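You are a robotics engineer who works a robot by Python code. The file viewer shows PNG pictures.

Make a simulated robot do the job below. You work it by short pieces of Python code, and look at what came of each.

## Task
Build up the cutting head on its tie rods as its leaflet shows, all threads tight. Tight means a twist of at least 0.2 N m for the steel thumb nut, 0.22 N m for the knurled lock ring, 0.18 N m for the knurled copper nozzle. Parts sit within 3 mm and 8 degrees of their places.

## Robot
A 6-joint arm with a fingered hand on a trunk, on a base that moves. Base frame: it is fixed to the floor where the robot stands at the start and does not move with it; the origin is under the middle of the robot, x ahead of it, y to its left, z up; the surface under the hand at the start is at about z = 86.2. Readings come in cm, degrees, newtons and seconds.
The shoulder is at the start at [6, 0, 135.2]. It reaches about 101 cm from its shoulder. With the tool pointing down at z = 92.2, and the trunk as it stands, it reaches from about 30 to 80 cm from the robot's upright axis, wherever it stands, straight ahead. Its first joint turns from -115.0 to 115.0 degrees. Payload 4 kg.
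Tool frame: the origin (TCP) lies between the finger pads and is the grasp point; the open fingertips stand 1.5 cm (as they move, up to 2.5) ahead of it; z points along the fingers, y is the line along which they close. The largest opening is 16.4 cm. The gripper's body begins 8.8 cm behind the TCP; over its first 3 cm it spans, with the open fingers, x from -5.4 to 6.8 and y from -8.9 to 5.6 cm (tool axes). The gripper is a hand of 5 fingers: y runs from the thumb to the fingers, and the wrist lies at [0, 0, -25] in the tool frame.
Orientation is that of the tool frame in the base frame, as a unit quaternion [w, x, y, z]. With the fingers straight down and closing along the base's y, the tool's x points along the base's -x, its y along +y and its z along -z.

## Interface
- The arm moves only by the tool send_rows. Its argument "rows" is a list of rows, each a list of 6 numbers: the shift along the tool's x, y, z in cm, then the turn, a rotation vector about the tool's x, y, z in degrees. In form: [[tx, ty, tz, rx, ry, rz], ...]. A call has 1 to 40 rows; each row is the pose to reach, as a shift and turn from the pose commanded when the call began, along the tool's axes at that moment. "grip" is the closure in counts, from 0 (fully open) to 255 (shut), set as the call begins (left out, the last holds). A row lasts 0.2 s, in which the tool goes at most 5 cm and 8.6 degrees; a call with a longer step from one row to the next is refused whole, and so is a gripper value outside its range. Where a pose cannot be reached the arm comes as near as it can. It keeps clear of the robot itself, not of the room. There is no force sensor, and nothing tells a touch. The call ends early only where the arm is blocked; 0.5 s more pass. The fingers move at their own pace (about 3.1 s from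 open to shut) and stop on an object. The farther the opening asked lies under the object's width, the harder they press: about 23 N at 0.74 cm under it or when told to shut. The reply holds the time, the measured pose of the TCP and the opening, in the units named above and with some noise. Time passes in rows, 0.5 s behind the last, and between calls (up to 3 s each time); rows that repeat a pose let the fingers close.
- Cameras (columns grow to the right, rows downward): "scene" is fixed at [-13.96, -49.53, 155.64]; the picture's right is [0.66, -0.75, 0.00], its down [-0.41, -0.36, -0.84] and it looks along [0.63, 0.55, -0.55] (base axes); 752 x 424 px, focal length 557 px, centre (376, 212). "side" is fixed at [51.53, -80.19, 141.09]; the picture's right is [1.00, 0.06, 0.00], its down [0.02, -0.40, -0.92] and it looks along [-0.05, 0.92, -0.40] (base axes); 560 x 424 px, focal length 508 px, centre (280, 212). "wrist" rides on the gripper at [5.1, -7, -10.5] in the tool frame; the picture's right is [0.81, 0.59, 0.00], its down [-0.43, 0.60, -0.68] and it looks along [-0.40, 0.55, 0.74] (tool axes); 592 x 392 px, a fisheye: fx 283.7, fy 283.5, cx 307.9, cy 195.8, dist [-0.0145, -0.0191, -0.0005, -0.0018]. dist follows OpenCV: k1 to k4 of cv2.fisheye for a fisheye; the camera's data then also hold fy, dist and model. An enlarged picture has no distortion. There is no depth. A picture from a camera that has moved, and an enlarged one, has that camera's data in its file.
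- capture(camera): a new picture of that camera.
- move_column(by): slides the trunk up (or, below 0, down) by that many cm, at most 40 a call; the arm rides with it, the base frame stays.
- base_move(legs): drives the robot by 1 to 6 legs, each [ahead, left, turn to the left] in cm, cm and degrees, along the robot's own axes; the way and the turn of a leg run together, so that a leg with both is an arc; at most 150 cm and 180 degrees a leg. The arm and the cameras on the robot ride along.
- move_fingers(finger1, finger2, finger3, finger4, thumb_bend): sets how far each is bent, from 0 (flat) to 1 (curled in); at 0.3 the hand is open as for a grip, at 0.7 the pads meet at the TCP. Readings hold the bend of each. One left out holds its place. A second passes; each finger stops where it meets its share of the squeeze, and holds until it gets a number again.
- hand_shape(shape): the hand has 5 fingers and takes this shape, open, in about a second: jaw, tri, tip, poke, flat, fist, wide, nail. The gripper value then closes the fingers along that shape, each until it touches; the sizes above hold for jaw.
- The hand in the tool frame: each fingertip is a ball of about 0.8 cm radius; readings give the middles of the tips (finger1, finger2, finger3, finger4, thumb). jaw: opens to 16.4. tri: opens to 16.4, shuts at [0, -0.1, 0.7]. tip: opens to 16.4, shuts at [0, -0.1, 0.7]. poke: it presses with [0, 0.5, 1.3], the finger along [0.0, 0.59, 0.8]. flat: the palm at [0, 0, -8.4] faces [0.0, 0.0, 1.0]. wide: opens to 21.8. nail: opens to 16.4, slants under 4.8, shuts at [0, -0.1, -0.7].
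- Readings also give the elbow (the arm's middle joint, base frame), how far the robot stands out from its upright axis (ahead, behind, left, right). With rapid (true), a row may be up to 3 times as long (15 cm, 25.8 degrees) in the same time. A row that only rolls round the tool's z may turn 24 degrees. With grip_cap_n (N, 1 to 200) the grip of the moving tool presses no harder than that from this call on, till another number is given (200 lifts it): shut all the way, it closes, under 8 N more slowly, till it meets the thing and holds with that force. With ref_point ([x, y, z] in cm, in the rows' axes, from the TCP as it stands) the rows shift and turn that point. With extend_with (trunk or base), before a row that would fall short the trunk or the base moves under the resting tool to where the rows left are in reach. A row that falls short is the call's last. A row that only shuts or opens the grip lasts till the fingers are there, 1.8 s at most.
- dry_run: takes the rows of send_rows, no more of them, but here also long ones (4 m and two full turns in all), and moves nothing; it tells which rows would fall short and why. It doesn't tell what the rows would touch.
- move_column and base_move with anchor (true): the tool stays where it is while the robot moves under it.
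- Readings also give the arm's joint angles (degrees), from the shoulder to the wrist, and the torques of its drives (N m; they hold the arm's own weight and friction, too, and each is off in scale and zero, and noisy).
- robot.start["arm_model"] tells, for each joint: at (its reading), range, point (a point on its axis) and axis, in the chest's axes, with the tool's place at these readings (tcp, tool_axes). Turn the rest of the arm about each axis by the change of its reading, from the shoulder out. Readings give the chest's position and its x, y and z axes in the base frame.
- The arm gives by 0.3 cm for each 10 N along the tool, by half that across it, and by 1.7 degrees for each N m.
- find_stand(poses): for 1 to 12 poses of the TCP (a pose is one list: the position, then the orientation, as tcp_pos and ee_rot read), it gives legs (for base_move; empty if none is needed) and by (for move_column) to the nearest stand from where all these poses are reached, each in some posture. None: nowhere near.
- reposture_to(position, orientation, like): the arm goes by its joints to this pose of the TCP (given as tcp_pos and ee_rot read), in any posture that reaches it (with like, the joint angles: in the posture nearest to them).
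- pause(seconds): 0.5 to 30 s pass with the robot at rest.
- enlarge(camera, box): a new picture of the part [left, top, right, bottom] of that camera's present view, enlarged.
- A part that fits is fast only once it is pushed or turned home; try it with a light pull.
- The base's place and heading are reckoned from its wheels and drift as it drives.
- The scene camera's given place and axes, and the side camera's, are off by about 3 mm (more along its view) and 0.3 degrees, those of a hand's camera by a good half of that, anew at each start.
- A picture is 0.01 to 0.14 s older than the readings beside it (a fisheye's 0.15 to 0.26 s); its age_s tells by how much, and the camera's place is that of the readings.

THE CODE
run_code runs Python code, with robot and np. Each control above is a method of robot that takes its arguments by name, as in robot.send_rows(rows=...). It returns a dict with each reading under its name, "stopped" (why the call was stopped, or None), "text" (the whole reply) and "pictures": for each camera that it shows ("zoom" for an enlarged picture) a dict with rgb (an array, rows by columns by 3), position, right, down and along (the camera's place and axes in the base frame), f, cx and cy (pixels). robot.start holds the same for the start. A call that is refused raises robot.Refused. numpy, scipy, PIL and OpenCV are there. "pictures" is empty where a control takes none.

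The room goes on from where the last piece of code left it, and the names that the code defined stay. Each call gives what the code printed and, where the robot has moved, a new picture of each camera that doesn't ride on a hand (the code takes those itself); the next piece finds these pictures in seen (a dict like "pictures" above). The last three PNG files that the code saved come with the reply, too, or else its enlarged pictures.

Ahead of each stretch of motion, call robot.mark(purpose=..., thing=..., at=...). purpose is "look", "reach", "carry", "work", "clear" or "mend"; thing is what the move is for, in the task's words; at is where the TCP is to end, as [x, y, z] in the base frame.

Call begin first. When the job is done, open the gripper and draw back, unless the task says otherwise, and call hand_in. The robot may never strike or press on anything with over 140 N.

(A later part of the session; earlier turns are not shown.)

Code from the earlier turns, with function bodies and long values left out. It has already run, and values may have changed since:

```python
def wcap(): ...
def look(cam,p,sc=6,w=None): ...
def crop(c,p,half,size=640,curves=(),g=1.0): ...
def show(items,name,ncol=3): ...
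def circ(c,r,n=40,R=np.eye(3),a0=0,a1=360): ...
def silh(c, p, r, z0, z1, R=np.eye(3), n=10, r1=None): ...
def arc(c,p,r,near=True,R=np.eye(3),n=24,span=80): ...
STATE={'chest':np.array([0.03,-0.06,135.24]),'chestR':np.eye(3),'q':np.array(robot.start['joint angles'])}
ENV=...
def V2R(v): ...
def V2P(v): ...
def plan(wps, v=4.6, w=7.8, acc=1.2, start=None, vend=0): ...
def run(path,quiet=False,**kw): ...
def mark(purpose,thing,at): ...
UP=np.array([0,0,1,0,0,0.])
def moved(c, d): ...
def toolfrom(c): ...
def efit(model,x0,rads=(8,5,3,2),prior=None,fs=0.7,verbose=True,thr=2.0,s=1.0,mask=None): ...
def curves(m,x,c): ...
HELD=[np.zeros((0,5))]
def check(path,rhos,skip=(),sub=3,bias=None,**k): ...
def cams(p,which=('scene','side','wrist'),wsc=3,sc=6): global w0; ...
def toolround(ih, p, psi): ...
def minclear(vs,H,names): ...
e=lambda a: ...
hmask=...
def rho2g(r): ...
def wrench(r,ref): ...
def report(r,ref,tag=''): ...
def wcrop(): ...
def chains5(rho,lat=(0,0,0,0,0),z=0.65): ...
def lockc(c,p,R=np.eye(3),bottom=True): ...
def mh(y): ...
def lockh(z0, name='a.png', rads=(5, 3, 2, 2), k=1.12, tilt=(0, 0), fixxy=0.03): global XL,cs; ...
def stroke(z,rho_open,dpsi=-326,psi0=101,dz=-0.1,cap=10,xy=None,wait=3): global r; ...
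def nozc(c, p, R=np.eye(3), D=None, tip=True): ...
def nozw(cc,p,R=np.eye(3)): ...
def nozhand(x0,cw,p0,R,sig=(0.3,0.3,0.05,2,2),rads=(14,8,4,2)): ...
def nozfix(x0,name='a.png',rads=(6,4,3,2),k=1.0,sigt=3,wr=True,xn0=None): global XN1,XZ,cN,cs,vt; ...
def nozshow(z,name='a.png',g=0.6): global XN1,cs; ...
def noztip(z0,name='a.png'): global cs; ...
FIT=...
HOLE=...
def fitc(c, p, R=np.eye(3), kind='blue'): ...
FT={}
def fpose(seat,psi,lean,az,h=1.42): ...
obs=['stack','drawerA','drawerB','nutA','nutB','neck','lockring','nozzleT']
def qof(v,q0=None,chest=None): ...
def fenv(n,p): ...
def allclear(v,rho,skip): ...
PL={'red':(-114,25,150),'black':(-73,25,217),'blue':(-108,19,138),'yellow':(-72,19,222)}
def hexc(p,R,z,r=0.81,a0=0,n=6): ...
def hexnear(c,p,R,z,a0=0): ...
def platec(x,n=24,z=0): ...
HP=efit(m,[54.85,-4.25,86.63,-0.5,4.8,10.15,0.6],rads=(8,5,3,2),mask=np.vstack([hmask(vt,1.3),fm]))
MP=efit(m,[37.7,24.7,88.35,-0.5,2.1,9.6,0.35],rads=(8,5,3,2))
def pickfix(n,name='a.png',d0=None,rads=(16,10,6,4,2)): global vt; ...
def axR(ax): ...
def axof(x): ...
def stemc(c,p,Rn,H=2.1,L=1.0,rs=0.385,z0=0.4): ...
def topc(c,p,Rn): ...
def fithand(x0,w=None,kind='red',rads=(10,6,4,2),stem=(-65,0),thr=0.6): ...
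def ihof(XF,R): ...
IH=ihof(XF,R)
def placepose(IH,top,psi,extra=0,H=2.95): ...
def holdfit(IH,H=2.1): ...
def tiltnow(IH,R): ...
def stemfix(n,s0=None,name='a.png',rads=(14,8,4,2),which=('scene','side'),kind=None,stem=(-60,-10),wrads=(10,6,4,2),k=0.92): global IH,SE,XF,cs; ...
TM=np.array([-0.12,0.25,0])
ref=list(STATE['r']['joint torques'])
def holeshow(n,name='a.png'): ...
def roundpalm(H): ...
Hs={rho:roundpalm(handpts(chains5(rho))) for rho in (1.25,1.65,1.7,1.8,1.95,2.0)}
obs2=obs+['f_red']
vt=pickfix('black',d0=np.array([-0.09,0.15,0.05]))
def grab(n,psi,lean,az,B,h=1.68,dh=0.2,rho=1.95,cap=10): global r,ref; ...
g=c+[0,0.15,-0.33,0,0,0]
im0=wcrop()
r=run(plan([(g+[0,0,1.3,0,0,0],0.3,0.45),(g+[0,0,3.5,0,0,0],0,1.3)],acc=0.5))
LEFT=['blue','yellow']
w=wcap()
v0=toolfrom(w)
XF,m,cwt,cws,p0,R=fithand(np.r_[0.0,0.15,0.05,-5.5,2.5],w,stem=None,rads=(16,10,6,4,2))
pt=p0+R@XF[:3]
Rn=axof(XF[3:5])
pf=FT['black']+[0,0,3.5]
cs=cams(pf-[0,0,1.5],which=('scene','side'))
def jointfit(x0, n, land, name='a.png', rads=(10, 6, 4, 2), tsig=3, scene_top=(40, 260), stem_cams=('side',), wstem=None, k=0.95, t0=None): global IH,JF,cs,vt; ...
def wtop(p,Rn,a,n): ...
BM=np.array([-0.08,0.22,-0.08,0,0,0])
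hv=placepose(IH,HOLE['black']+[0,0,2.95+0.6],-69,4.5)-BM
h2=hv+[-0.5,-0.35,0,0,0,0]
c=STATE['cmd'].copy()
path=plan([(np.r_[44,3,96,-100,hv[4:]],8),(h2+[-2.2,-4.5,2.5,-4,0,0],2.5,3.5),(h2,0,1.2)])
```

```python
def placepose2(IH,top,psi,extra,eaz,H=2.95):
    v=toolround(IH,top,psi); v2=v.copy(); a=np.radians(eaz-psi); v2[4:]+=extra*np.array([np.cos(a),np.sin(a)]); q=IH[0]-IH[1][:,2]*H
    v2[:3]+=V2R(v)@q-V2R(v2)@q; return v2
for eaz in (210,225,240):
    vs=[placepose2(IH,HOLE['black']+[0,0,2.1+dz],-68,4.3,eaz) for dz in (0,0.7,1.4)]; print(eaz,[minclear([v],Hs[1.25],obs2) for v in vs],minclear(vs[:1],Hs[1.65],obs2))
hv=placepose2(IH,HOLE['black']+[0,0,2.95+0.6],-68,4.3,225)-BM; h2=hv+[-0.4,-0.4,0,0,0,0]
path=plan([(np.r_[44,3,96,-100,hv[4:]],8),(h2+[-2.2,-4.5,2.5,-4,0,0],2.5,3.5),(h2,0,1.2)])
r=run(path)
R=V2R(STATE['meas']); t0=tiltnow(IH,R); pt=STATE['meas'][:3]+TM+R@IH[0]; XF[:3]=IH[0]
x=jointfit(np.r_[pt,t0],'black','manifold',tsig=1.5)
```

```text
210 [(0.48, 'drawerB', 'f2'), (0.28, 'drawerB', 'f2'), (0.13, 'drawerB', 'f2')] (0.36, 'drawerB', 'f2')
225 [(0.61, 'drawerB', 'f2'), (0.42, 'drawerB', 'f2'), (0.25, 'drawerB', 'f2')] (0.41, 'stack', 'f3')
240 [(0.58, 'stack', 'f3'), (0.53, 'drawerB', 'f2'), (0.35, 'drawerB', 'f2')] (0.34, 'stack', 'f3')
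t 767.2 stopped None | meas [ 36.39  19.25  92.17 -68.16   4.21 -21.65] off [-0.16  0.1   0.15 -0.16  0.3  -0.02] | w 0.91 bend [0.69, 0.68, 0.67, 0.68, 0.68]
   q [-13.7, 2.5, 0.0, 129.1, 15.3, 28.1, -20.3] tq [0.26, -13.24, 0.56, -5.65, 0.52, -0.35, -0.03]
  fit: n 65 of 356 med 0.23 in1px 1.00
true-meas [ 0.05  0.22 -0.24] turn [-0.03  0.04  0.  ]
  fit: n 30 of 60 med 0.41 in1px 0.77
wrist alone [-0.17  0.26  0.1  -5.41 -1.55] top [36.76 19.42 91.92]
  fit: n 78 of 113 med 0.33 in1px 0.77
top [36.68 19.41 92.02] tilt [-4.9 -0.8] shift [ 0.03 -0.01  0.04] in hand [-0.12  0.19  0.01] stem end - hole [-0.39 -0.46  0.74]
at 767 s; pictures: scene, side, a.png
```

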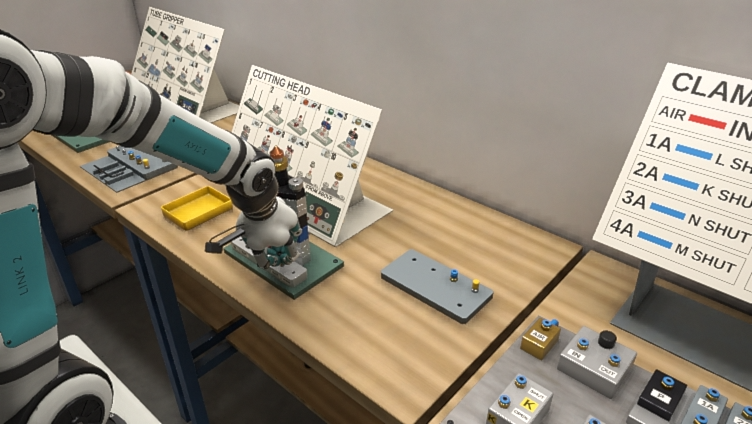

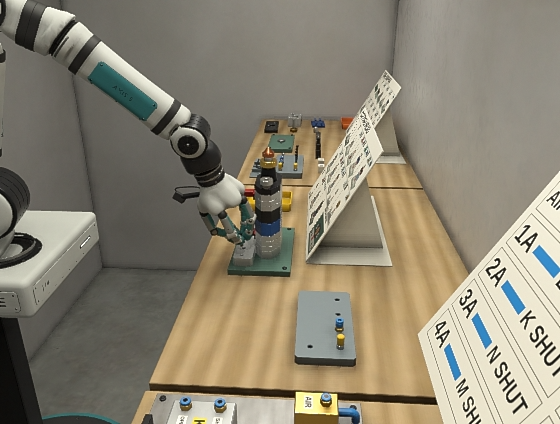

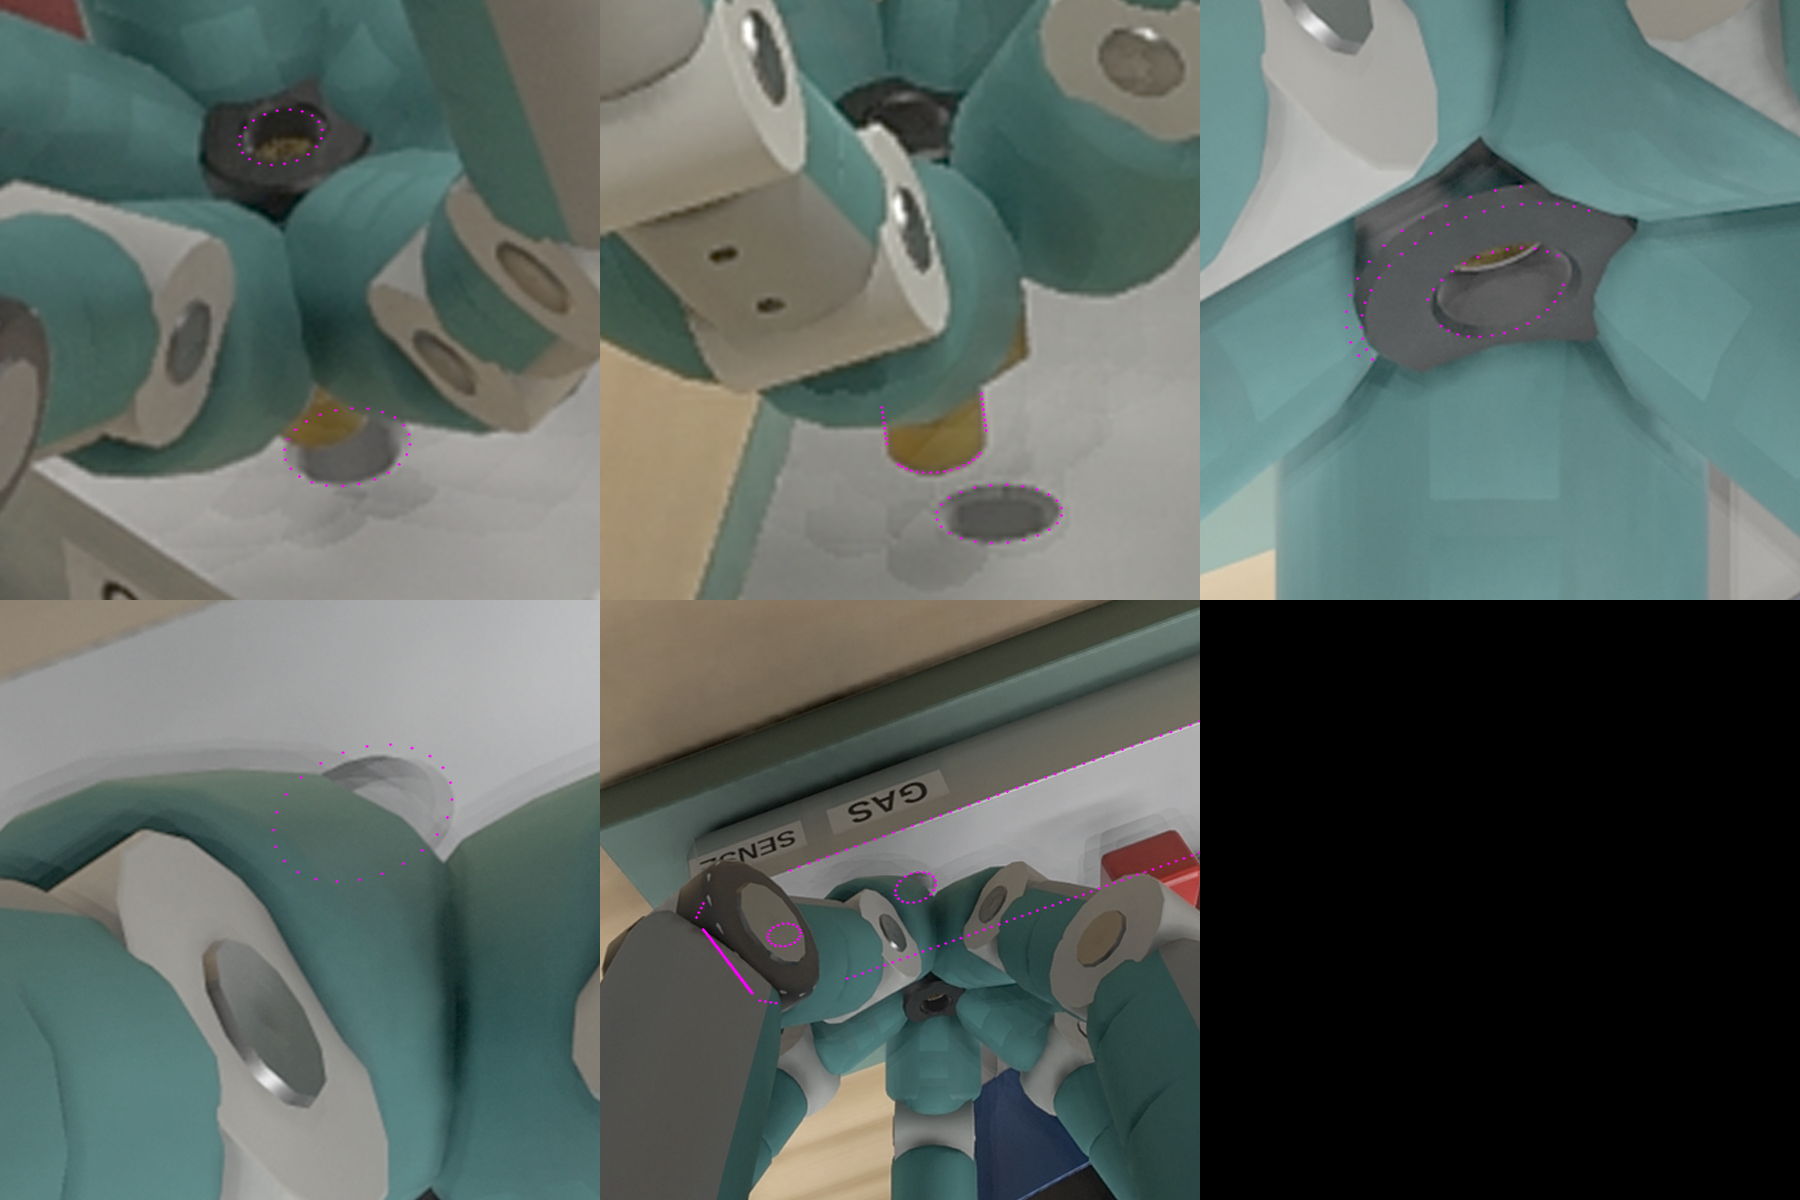

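```python
def fixfit(n,s0,t0,name='a.png',rads=(10,6,4,2),tsig=2,top=True,sarc=(-50,60),ssil=(0.12,0.4),half=2.3):
    global cs,SE
    H=2.45 if n=='yellow' else 2.1; rs=0.29 if n=='yellow' else 0.385; cs=cams(s0+[0,0,1.3],which=('scene','side'))
    def m(x):
        s=x[:3]; Rn=axof(x[3:5]); ax=Rn[:,2]; p=s+ax*(H+0.85); az=[np.degrees(np.arctan2(*(c['position']-s)[[1,0]])) for c in cs]
        out=[(cs[1],cv) for cv in silh(cs[1],s,rs,ssil[0],ssil[1],Rn,n=8)+[arc(cs[1],s+ax*0.02,rs-0.05,True,Rn,n=16,span=70)]]
        if sarc: out+=[(cs[0],circ(s+ax*0.02,rs-0.05,16,Rn,az[0]+sarc[0],az[0]+sarc[1]))]
        if top and n!='yellow': out+=[(cs[0],circ(p-ax*0.03,0.315,20,Rn)),(cs[1],circ(p-ax*0.02,0.65,10,Rn,az[1]+150,az[1]+240))]
        return out
    x=efit(m,np.r_[s0,t0],rads=rads,prior=lambda x:np.r_[(x[3:5]-t0)/tsig,(x[:3]-s0)/0.4],thr=0.8); SE=x
    print('stem end - hole',(x[:3]-HOLE[n]).round(3),'tilt',x[3:5].round(1))
    show([crop(c,x[:3]+[0,0,1.3],half,800,g=0.6,curves=curves(m,x,c)+[circ(HOLE[n],rs+0.1,24)]) for c in cs],name); return x
x=fixfit('black',HOLE['black']+[-0.39,-0.42,0.72],np.array([-4.5,-1.5]))
```

```text
fit: n 51 of 78 med 0.20 in1px 0.92
stem end - hole [-0.35 -0.75  0.89] tilt [-5.2  1.6]
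at 767 s; pictures: a.png
```

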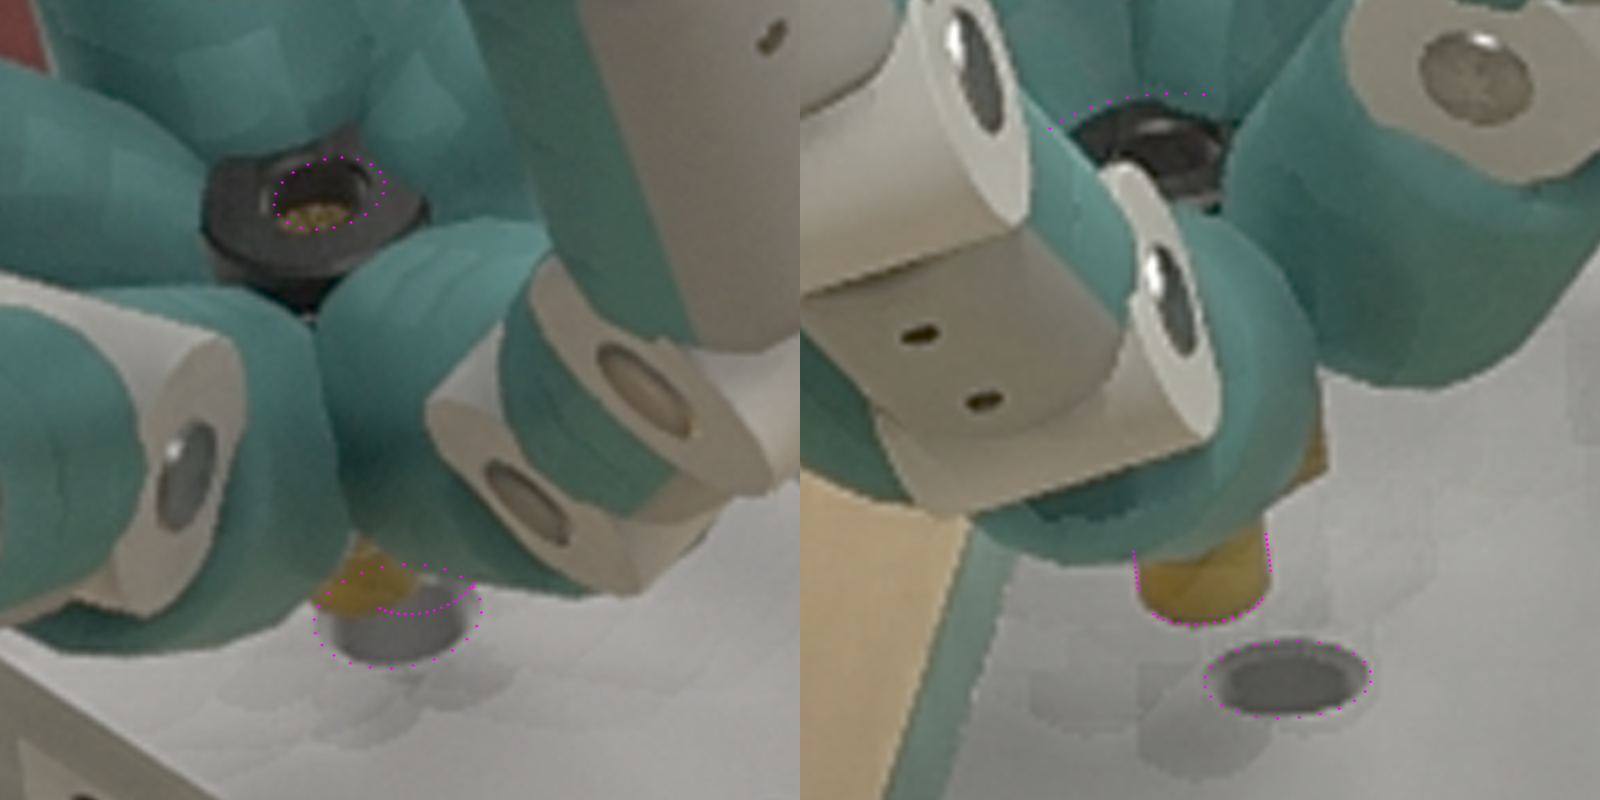

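```python
x=fixfit('black',HOLE['black']+[-0.41,-0.31,0.65],np.array([-4.2,-3.0]),rads=(3,2,2))
```

```text
fit: n 62 of 78 med 0.26 in1px 0.92
stem end - hole [-0.43 -0.24  0.65] tilt [-3.  -2.8]
at 767 s; pictures: a.png
```

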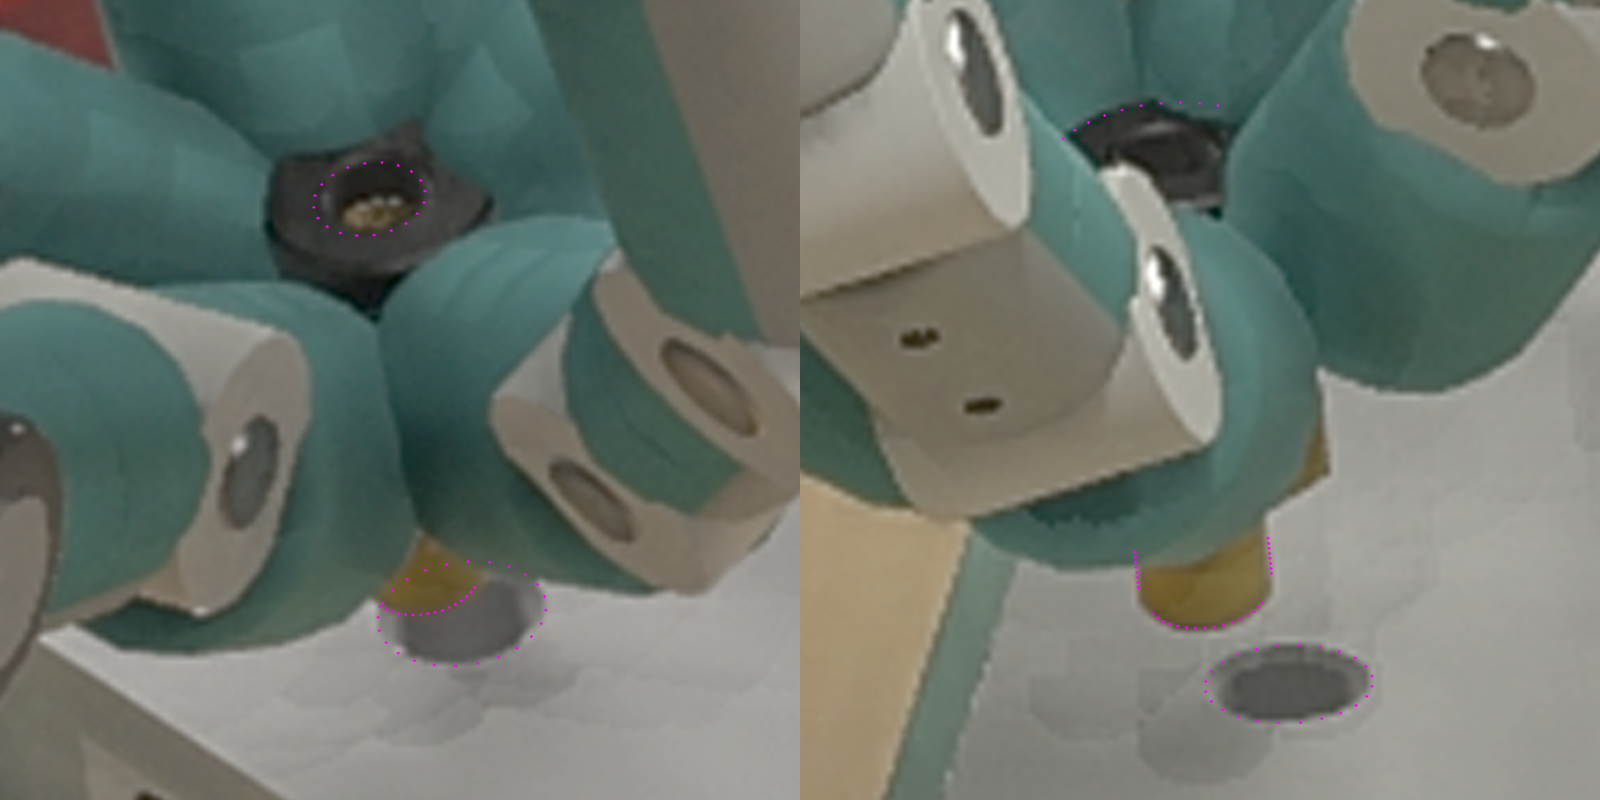

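```python
ref=list(STATE['r']['joint torques']); c=STATE['cmd'].copy(); g=c+[0.43,0.25,-0.25,0,0,0]
g2=g.copy(); g2[4:]*=(np.hypot(*g[4:])-0.6)/np.hypot(*g[4:]); q=IH[0]-IH[1][:,2]*2.95; g2[:3]+=V2R(g)@q-V2R(g2)@q
M0=STATE['meas'].copy(); r=run(plan([g2],v=0.35,acc=0.4)); report(r,ref); print(STATE['meas']-M0)
x=fixfit('black',HOLE['black']+[0,0,0.4],np.array([-2.7,-2.5]),rads=(8,4,2,2),ssil=(0.1,0.3))
```

```text
t 768.3 stopped None | meas [ 36.97  19.47  91.88 -68.     3.95 -21.12] off [-0.03  0.05  0.1   0.    0.15 -0.08] | w 0.9 bend [0.69, 0.68, 0.67, 0.68, 0.68]
   q [-14.0, 3.7, 0.0, 128.0, 14.3, 28.5, -19.1] tq [-0.18, -13.08, 0.21, -5.49, 0.42, -0.31, -0.01]
 768.3 None psi -68 tq7 -0.01 Mz -0.03 F u 0.2 n -0.0 up -0.4 off [-0.03  0.05  0.1 ] 
     rho [0.93 1.21 1.37 1.25 1.13] z [0.6  0.63 0.71 0.53 0.65] lag [ 1. -1.  0.  1.  1.]
[ 0.58  0.22 -0.29  0.16 -0.26  0.53]
  fit: n 59 of 78 med 0.24 in1px 0.93
stem end - hole [-0.   -0.04  0.44] tilt [ 0.5 -0.9]
at 768 s; pictures: scene, side, a.png
```

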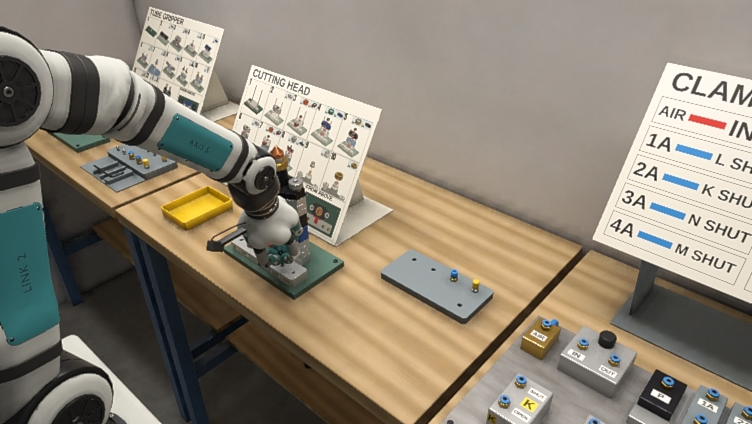

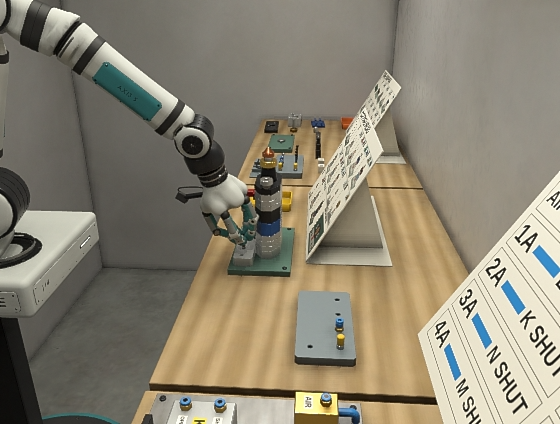

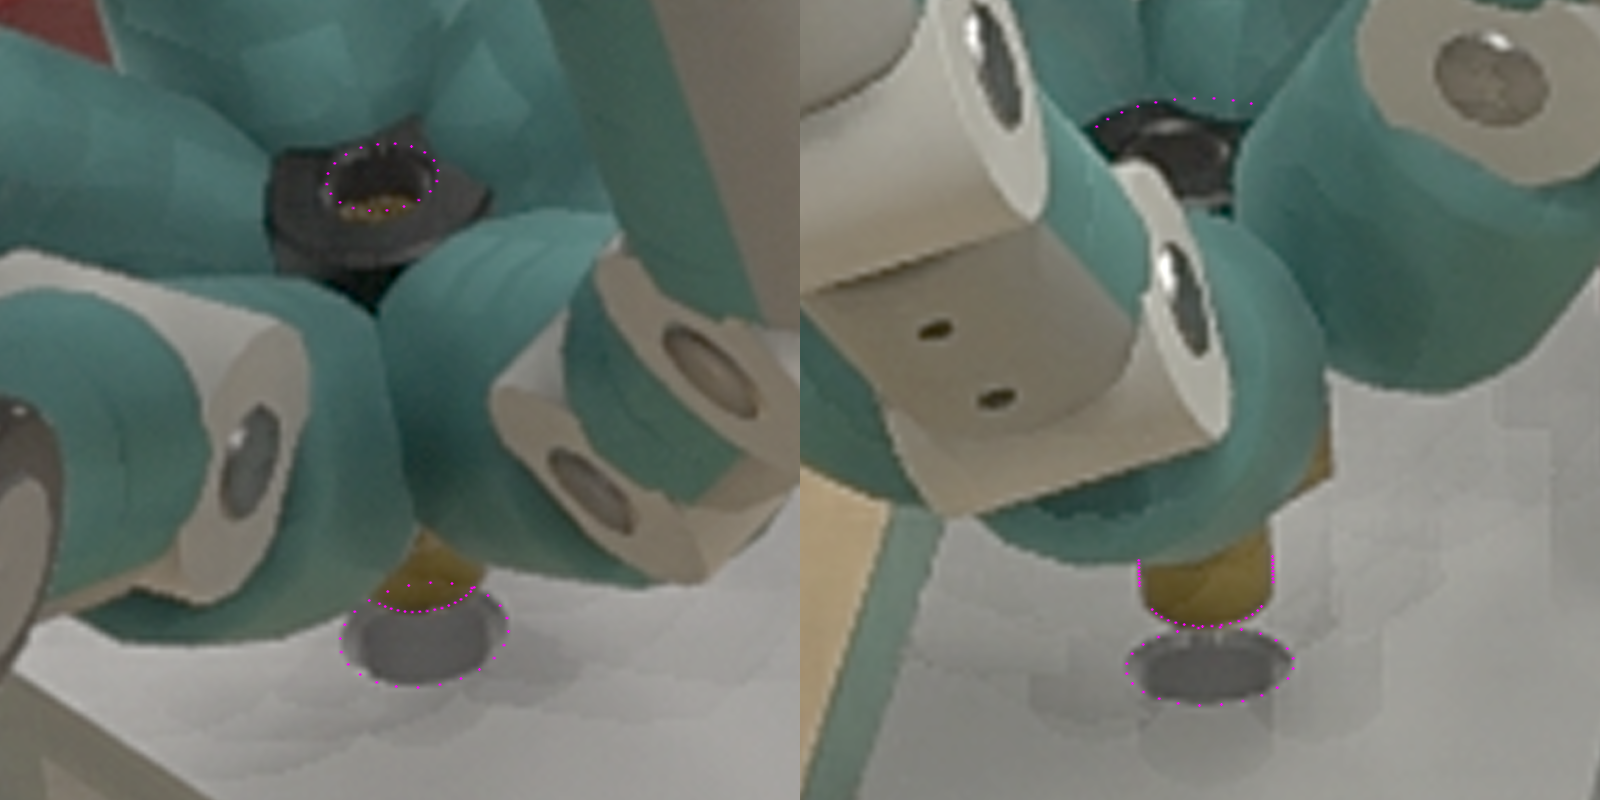

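```python
def pressin(n,gap,side=(0,0),first=(0,0),over=1.05,pull=0.33):
    global r,ref
    ref=list(STATE['r']['joint torques']); c=STATE['cmd'].copy(); o0=(STATE['meas']-c)[2]
    g=c+[first[0],first[1],-gap-0.45,0,0,0]; r=run(plan([g],v=0.3,acc=0.4),quiet=True); report(r,ref,'enter')
    if wrench(r,ref)[2]<-3.5: print('resists'); return False
    mark('work',n+' fitting',HOLE[n]+[0,0,2.2])
    home=g+[side[0],side[1],-0.4,0,0,0]; r=run(plan([(home,0.1),home-UP*over],v=0.3,acc=0.4),quiet=True); report(r,ref,'press'); holeshow(n,'b.png')
    r=run(plan([home+UP*pull],v=0.45,acc=0.5),quiet=True); report(r,ref,'pull'); holeshow(n); return True
ok=pressin('black',0.44,side=(0.07,0.07),first=(0,0.04))
if not ok: holeshow('black')
```

```text
enter 769.6 None psi -68 tq7 0.05 Mz -0.07 F u -1.1 n 0.3 up -0.9 off [ 0.01 -0.02  0.1 ] 
     rho [0.93 1.21 1.37 1.26 1.13] z [0.6  0.63 0.71 0.7  0.65] lag [ 1. -1.  0.  4.  1.]
press 771.1 None psi -68 tq7 0.05 Mz -0.05 F u -1.3 n 3.3 up -18.4 off [-0.02 -0.1   0.96] 
     rho [1.07 1.24 1.35 1.13 1.  ] z [0.48 0.7  0.61 0.35 0.53] lag [-8.  2.  6.  5. -1.]
pull 772.3 None psi -68 tq7 -0.03 Mz 0.00 F u 0.6 n -0.1 up 4.6 off [ 0.03  0.04 -0.2 ] 
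     rho [0.96 1.18 1.4  1.27 1.16] z [0.56 0.7  0.68 0.46 0.61] lag [-0.  8.  2.  3.  2.]
at 772 s; pictures: scene, side, b.png, a.png
```

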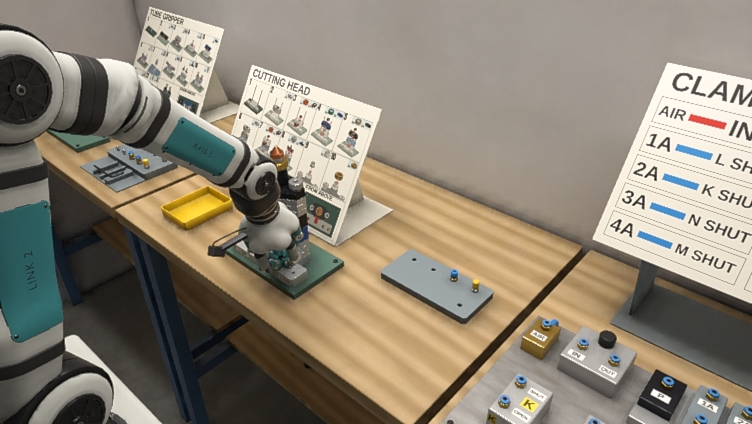

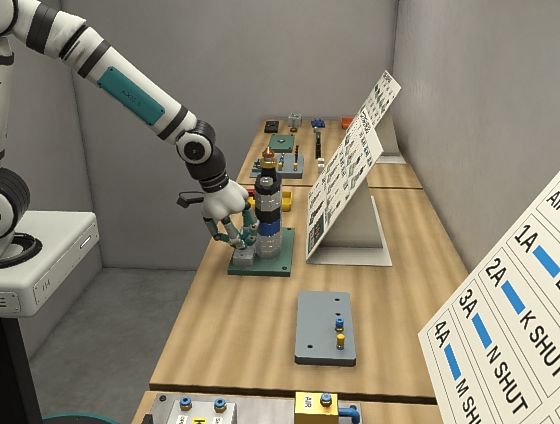

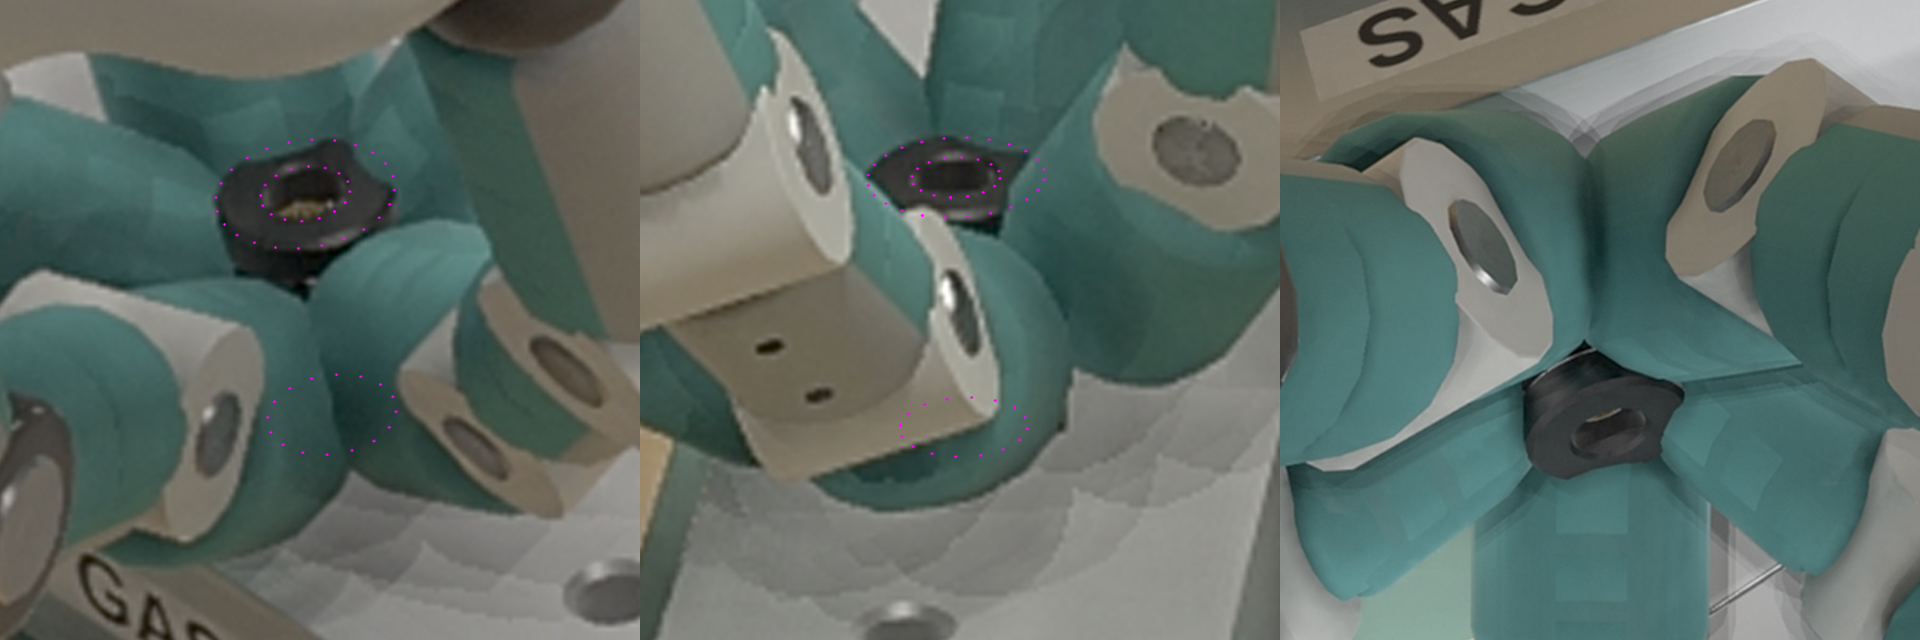

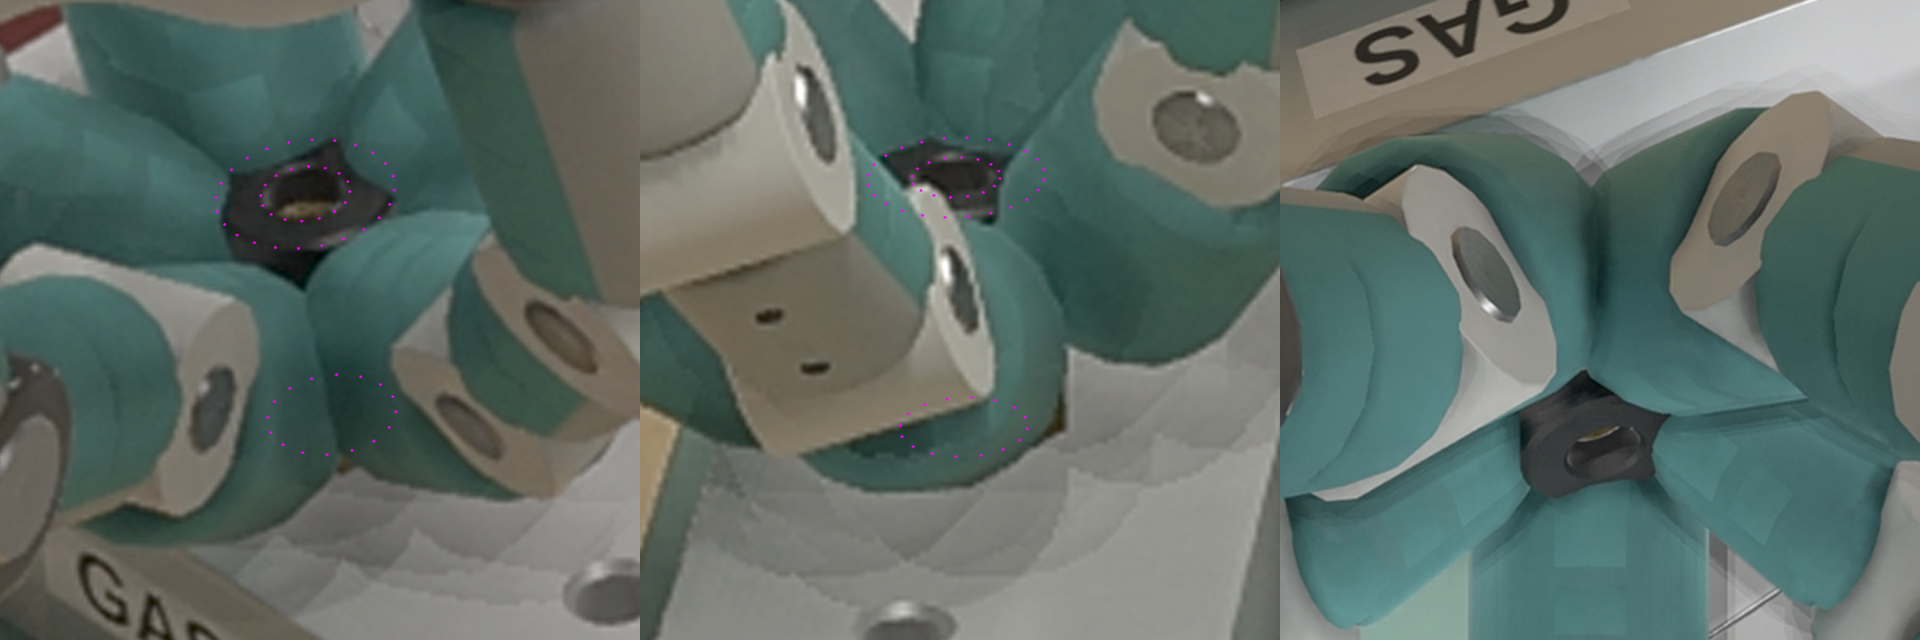

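```python
HELD[0]=np.zeros((0,5)); fenv('black',HOLE['black']); obs3=obs+['f_red','f_black']
for n,azs,psis in (('blue',range(110,170,5),range(-126,-90,3)),('yellow',range(195,255,5),range(-90,-54,3))):
    for lean in (13,16,19):
        res=[]
        for az in azs:
            for psi in psis:
                vs=[fpose(HOLE[n]+[0,0,dz],psi,lean,az,1.6) for dz in (0,0.7,1.4)]
                res.append((min(minclear(vs,Hs[1.25],obs3),minclear(vs[:1],Hs[1.65],obs3)),psi,az))
        res.sort(key=lambda t:-t[0][0]); print(n,lean,res[:3])
```

```text
blue 13 [((0.34, 'stack', 'f3'), -117, 130), ((0.34, 'f_red', 'f3'), -117, 135), ((0.33, 'f_red', 'f3'), -117, 140)]
blue 16 [((0.47, 'f_red', 'f3'), -114, 130), ((0.46, 'f_red', 'f3'), -114, 135), ((0.45, 'stack', 'f3'), -114, 125)]
blue 19 [((0.62, 'f_red', 'f4'), -108, 140), ((0.61, 'f_red', 'f4'), -108, 145), ((0.6, 'f_red', 'f3'), -111, 125)]
yellow 13 [((0.33, 'f_black', 'f2'), -63, 225), ((0.32, 'stack', 'f2'), -63, 230), ((0.31, 'f_black', 'f2'), -63, 220)]
yellow 16 [((0.46, 'f_black', 'f2'), -66, 230), ((0.44, 'f_black', 'f2'), -66, 225), ((0.42, 'f_black', 'f2'), -66, 220)]
yellow 19 [((0.6, 'f_black', 'f2'), -72, 215), ((0.6, 'stack', 'f2'), -72, 220), ((0.58, 'f_black', 'f2'), -72, 210)]
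at 772 s; pictures: none, as the robot has not moved
```

```python
PL['blue']=(-111,21,137); psi,lean,az=PL['blue']; BH=np.array([-0.1,0.16,-0.03,0,0,0])
gp=fpose(FIT['blue'],psi,lean,az,h=1.8)-BH; ax=-V2R(gp)[:,2]; hv=gp+np.r_[ax*1.5+[0,0,2.0],0,0,0]; print(allclear(gp+BH,1.95,('f_blue',)))
c=STATE['cmd'].copy(); u_=np.r_[e(222)[:2],0,0,0,0]
ca=c+u_*0.25+UP*0.8; ca[4:]*=23.5/21.5; cb=c+u_*2.0+UP*2.7; cb[4:]*=26/21.5
path=plan([(ca,0.4,0.6),(cb,1.5,1.5),(np.r_[36,9,96,-78,cb[4:]*0.9],6),(hv+[-3,1.0,2,3,0,0],2.5),(hv,0,1.5)]); path=np.vstack([c-[0,0,0.2,0,0,0],path])
check(path,chains5(1.7),top=6,bias=np.array([0.0,0.22,-0.1,0,0,0]))
```

```text
[(0.36, 'holder', 'thumb')]
 rows 15 | every row is in reach
 clear: [(0.05, 'f_black', 'f2', 3), (0.15, 'manifold', 'thumb', 3), (0.17, 'stack', 'f3', 3), (0.18, 'drawerB', 'palm', 3), (0.64, 'drawerA', 'f2', 3), (2.04, 'f_blue', 'thumb', 45)]
 q end [  5.  32.   0.  88. -18.  45.  27.] min [-14.  -4.   0.  88. -18.  26. -26.] max [  5.  32.   0. 133.  20.  45.  27.] ik err 0.00
at 772 s; pictures: scene, side
```

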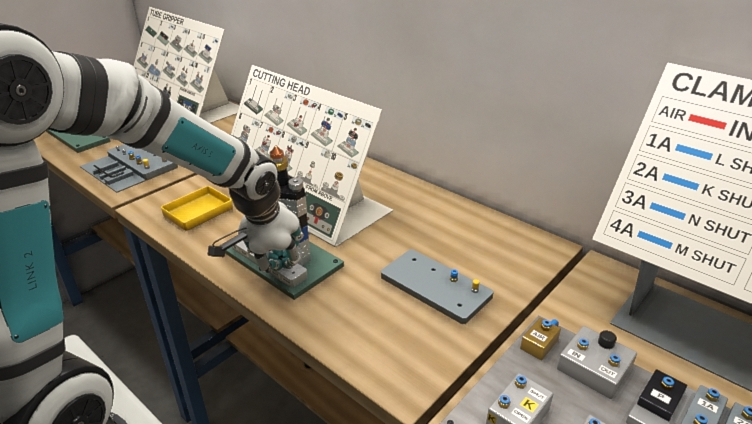

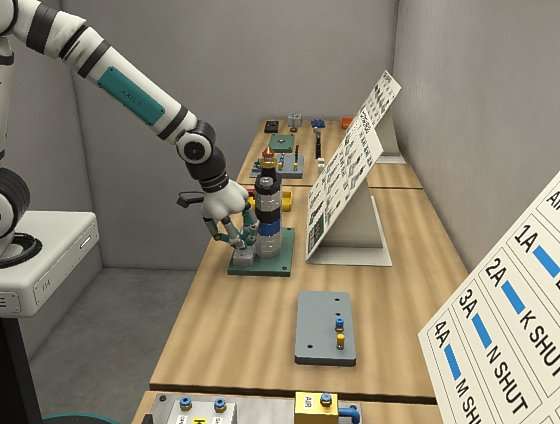

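```python
mark('clear','black push-in fitting',[35.5,18.4,93.5])
r=run([path[0]]*2,grip=rho2g(1.7),grip_cap_n=200)
mark('reach','blue push-in fitting',[57.2,-6.3,88.9])
r=run(path[1:])
vt=pickfix('blue',d0=np.array([-0.1,0.17,-0.03]))
p=HOLE['black']; show([crop(c,p+[0,0,0.9],2.4,640,g=0.65,curves=[circ(p+[0,0,2.1],0.66,24)]+hexnear(c,p,np.eye(3),0.02,a0=-0.45)) for c in cams(p+[0,0,1],which=('scene','side'))],'b.png')
```

```text
t 773.2 stopped None | meas [ 37.21  19.63  90.63 -68.03   3.76 -20.81] off [ 0.14  0.1   0.01 -0.03 -0.04  0.23] | w 1.39 bend [0.68, 0.67, 0.66, 0.68, 0.67]
   q [-14.2, 5.3, 0.0, 128.1, 14.3, 27.0, -19.3] tq [0.53, -13.11, 0.13, -5.88, 0.31, -0.53, -0.01]
t 776.5 stopped None | meas [  56.94   -6.08   92.4  -110.78   -8.1   -19.04] off [ 0.08 -0.03 -0.07  0.22 -0.23  0.43] | w 1.82 bend [0.66, 0.66, 0.66, 0.66, 0.66]
   q [5.0, 31.6, 0.0, 87.5, -17.9, 45.8, 26.9] tq [-0.61, -23.22, -0.33, -5.94, -0.3, -0.35, 0.03]
  fit: n 135 of 332 med 0.27 in1px 0.87
true [  56.82   -5.92   92.43 -110.84   -8.12  -18.95] turn [-0.01  0.21  0.03] true-meas [-0.12  0.16  0.03] true-cmd [-0.04  0.13 -0.03]
at 777 s; pictures: scene, side, a.png, b.png
```

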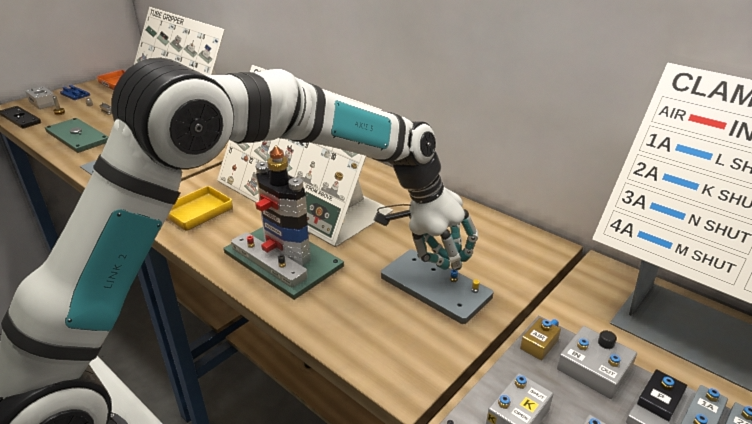

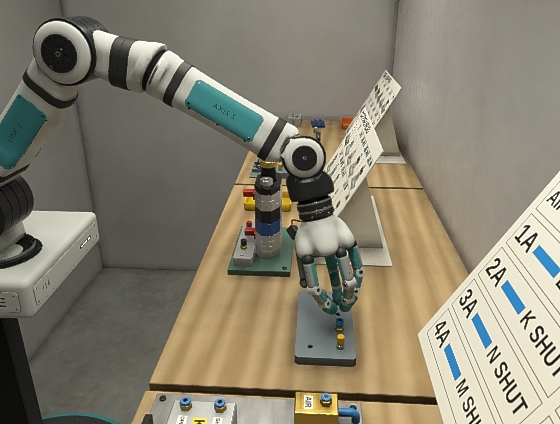

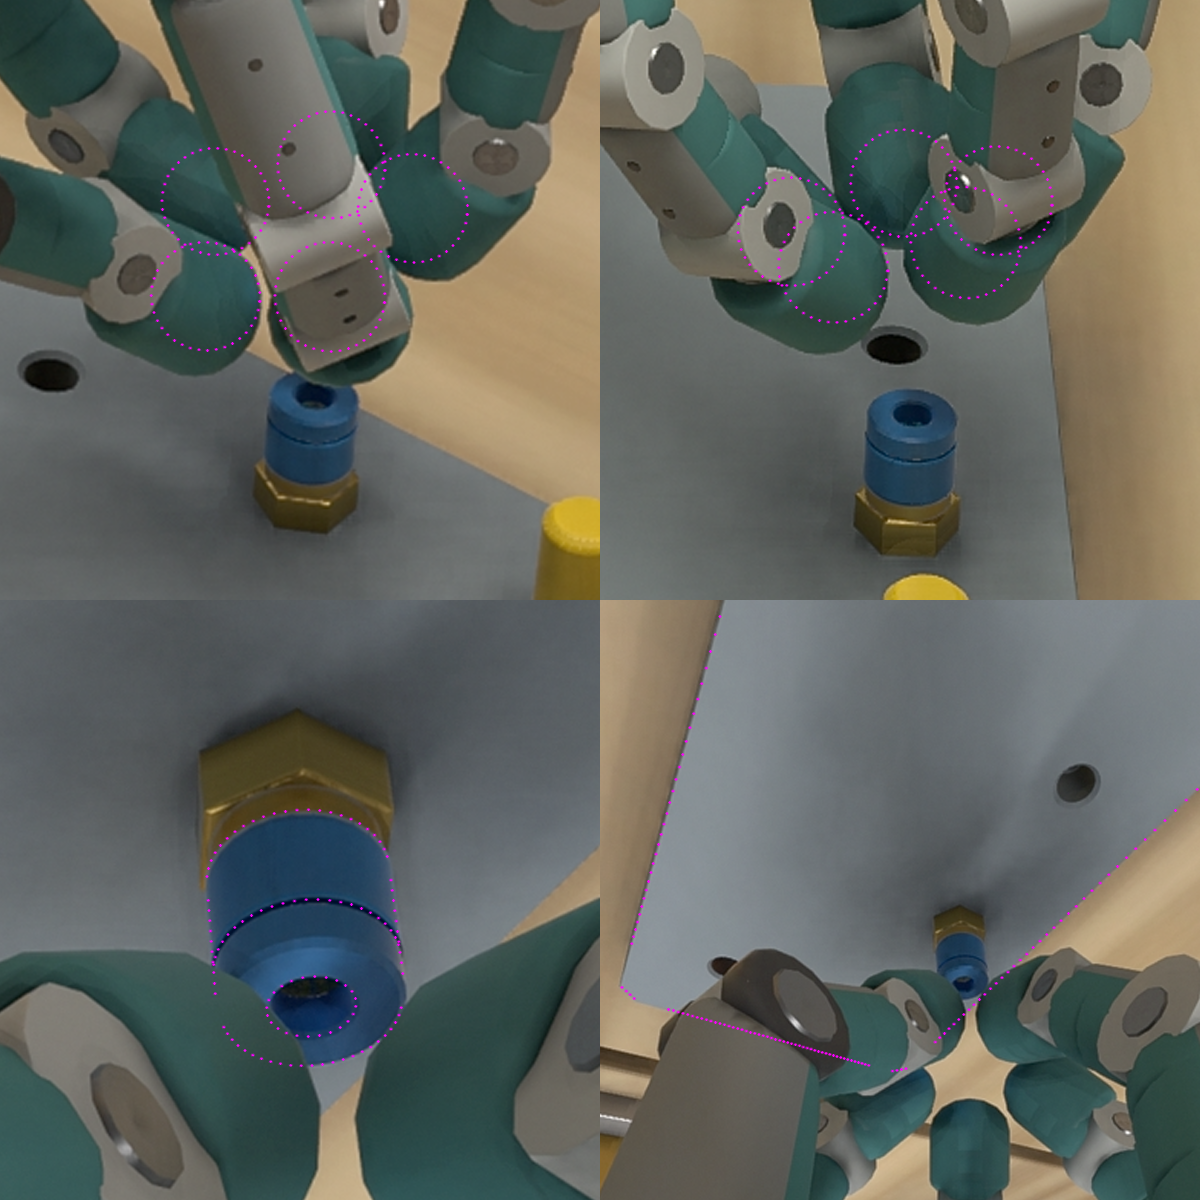

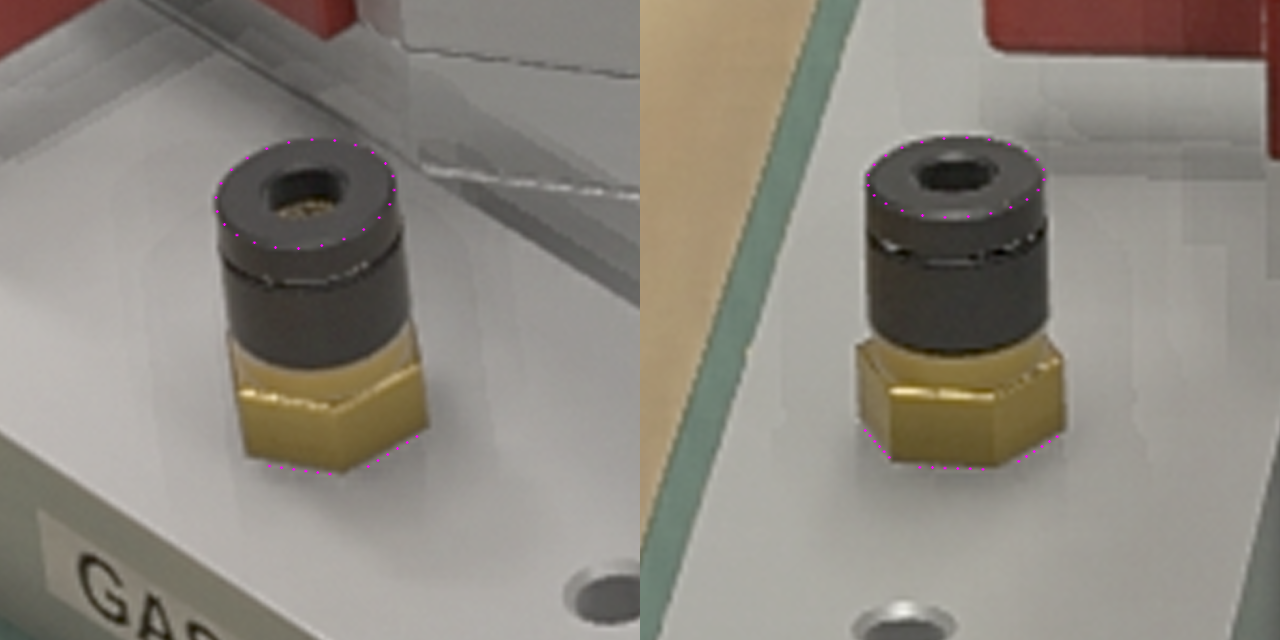

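```python
def grab2(n,psi,lean,az,B,TMh,h):
    global r,ref
    g1,g=grab(n,psi,lean,az,B,h=h,dh=0.18)
    tgt=fpose(FIT[n],psi,lean,az,h=h)[:3]-TMh; d=tgt-STATE['meas'][:3]; print('   last step',d.round(2)); c=STATE['cmd'].copy(); g=c+np.r_[d[:2]*0.6,d[2],0,0,0]
    r=run([(c+g)/2]+[g]*4,grip=255,grip_cap_n=10,quiet=True); report(r,ref); im0=wcrop()
    mark('carry',n+' fitting',HOLE[n]+[0,0,3.7])
    r=run(plan([(g+[0,0,1.3,0,0,0],0.3,0.45),(g+[0,0,3.5,0,0,0],0,1.3)],acc=0.5),quiet=True); report(r,ref); return im0
im0=grab2('blue',psi,lean,az,np.array([-0.07,0.13,-0.03,0,0,0]),np.array([-0.11,0.16,0]),1.6)
ENV.pop('f_blue'); LEFT=['yellow']
w=wcap(); XF,m,cwt,cws,p0,R=fithand(np.r_[0.0,0.12,0.05,-4,3.5],w,stem=None,rads=(20,12,6,4,2)); print(XF.round(2)); pt=p0+R@XF[:3]; Rn=axof(XF[3:5])
pf=FT['blue']+[0,0,3.5]; cs=cams(pf-[0,0,1.5],which=('scene','side'))
show([im0,crop(cwt,pt,1.3,600,g=0.5,curves=curves(m,XF,cwt)),crop(cws,pt-Rn[:,2]*2.95,1.3,600,g=0.6,curves=stemc(cws,pt,Rn,L=0.85))]+[crop(c,pf-[0,0,1.8],2.4,600,g=0.7,curves=fitc(c,pf)+silh(c,pf,0.38,-2.95,-2.1)) for c in cs],'a.png')
```

```text
777.8 None psi -111 tq7 -0.03 Mz 0.07 F u 0.1 n -0.1 up -0.3 off [ 0.1  -0.11 -0.03] 
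     rho [2.01 2.01 1.96 1.87 1.94] z [0.6  0.74 0.65 0.6  0.61] lag [-0. -0.  2. -1.  0.]
   meas [  57.32   -6.5    89.01 -110.78   -8.1   -19.04]
   last step [-0.06  0.08 -0.18]
 779.8 None psi -111 tq7 0.04 Mz -0.00 F u -0.1 n 0.8 up -1.4 off [ 0.08 -0.01 -0.01] 
     rho [1.17 1.34 1.38 1.11 1.23] z [0.65 0.69 0.59 0.65 0.52] lag [ 2.  4.  1. -0.  1.]
 781.5 None psi -111 tq7 -0.06 Mz 0.09 F u -0.1 n -0.4 up 0.4 off [ 0.06  0.14 -0.06] 
     rho [1.23 1.34 1.32 1.21 1.22] z [0.65 0.69 0.57 0.55 0.74] lag [ 2.  4. -3. -3. -0.]
  fit: n 49 of 60 med 0.25 in1px 0.92
[-0.    0.11  0.16 -5.42  3.74]
at 782 s; pictures: scene, side, a.png
```

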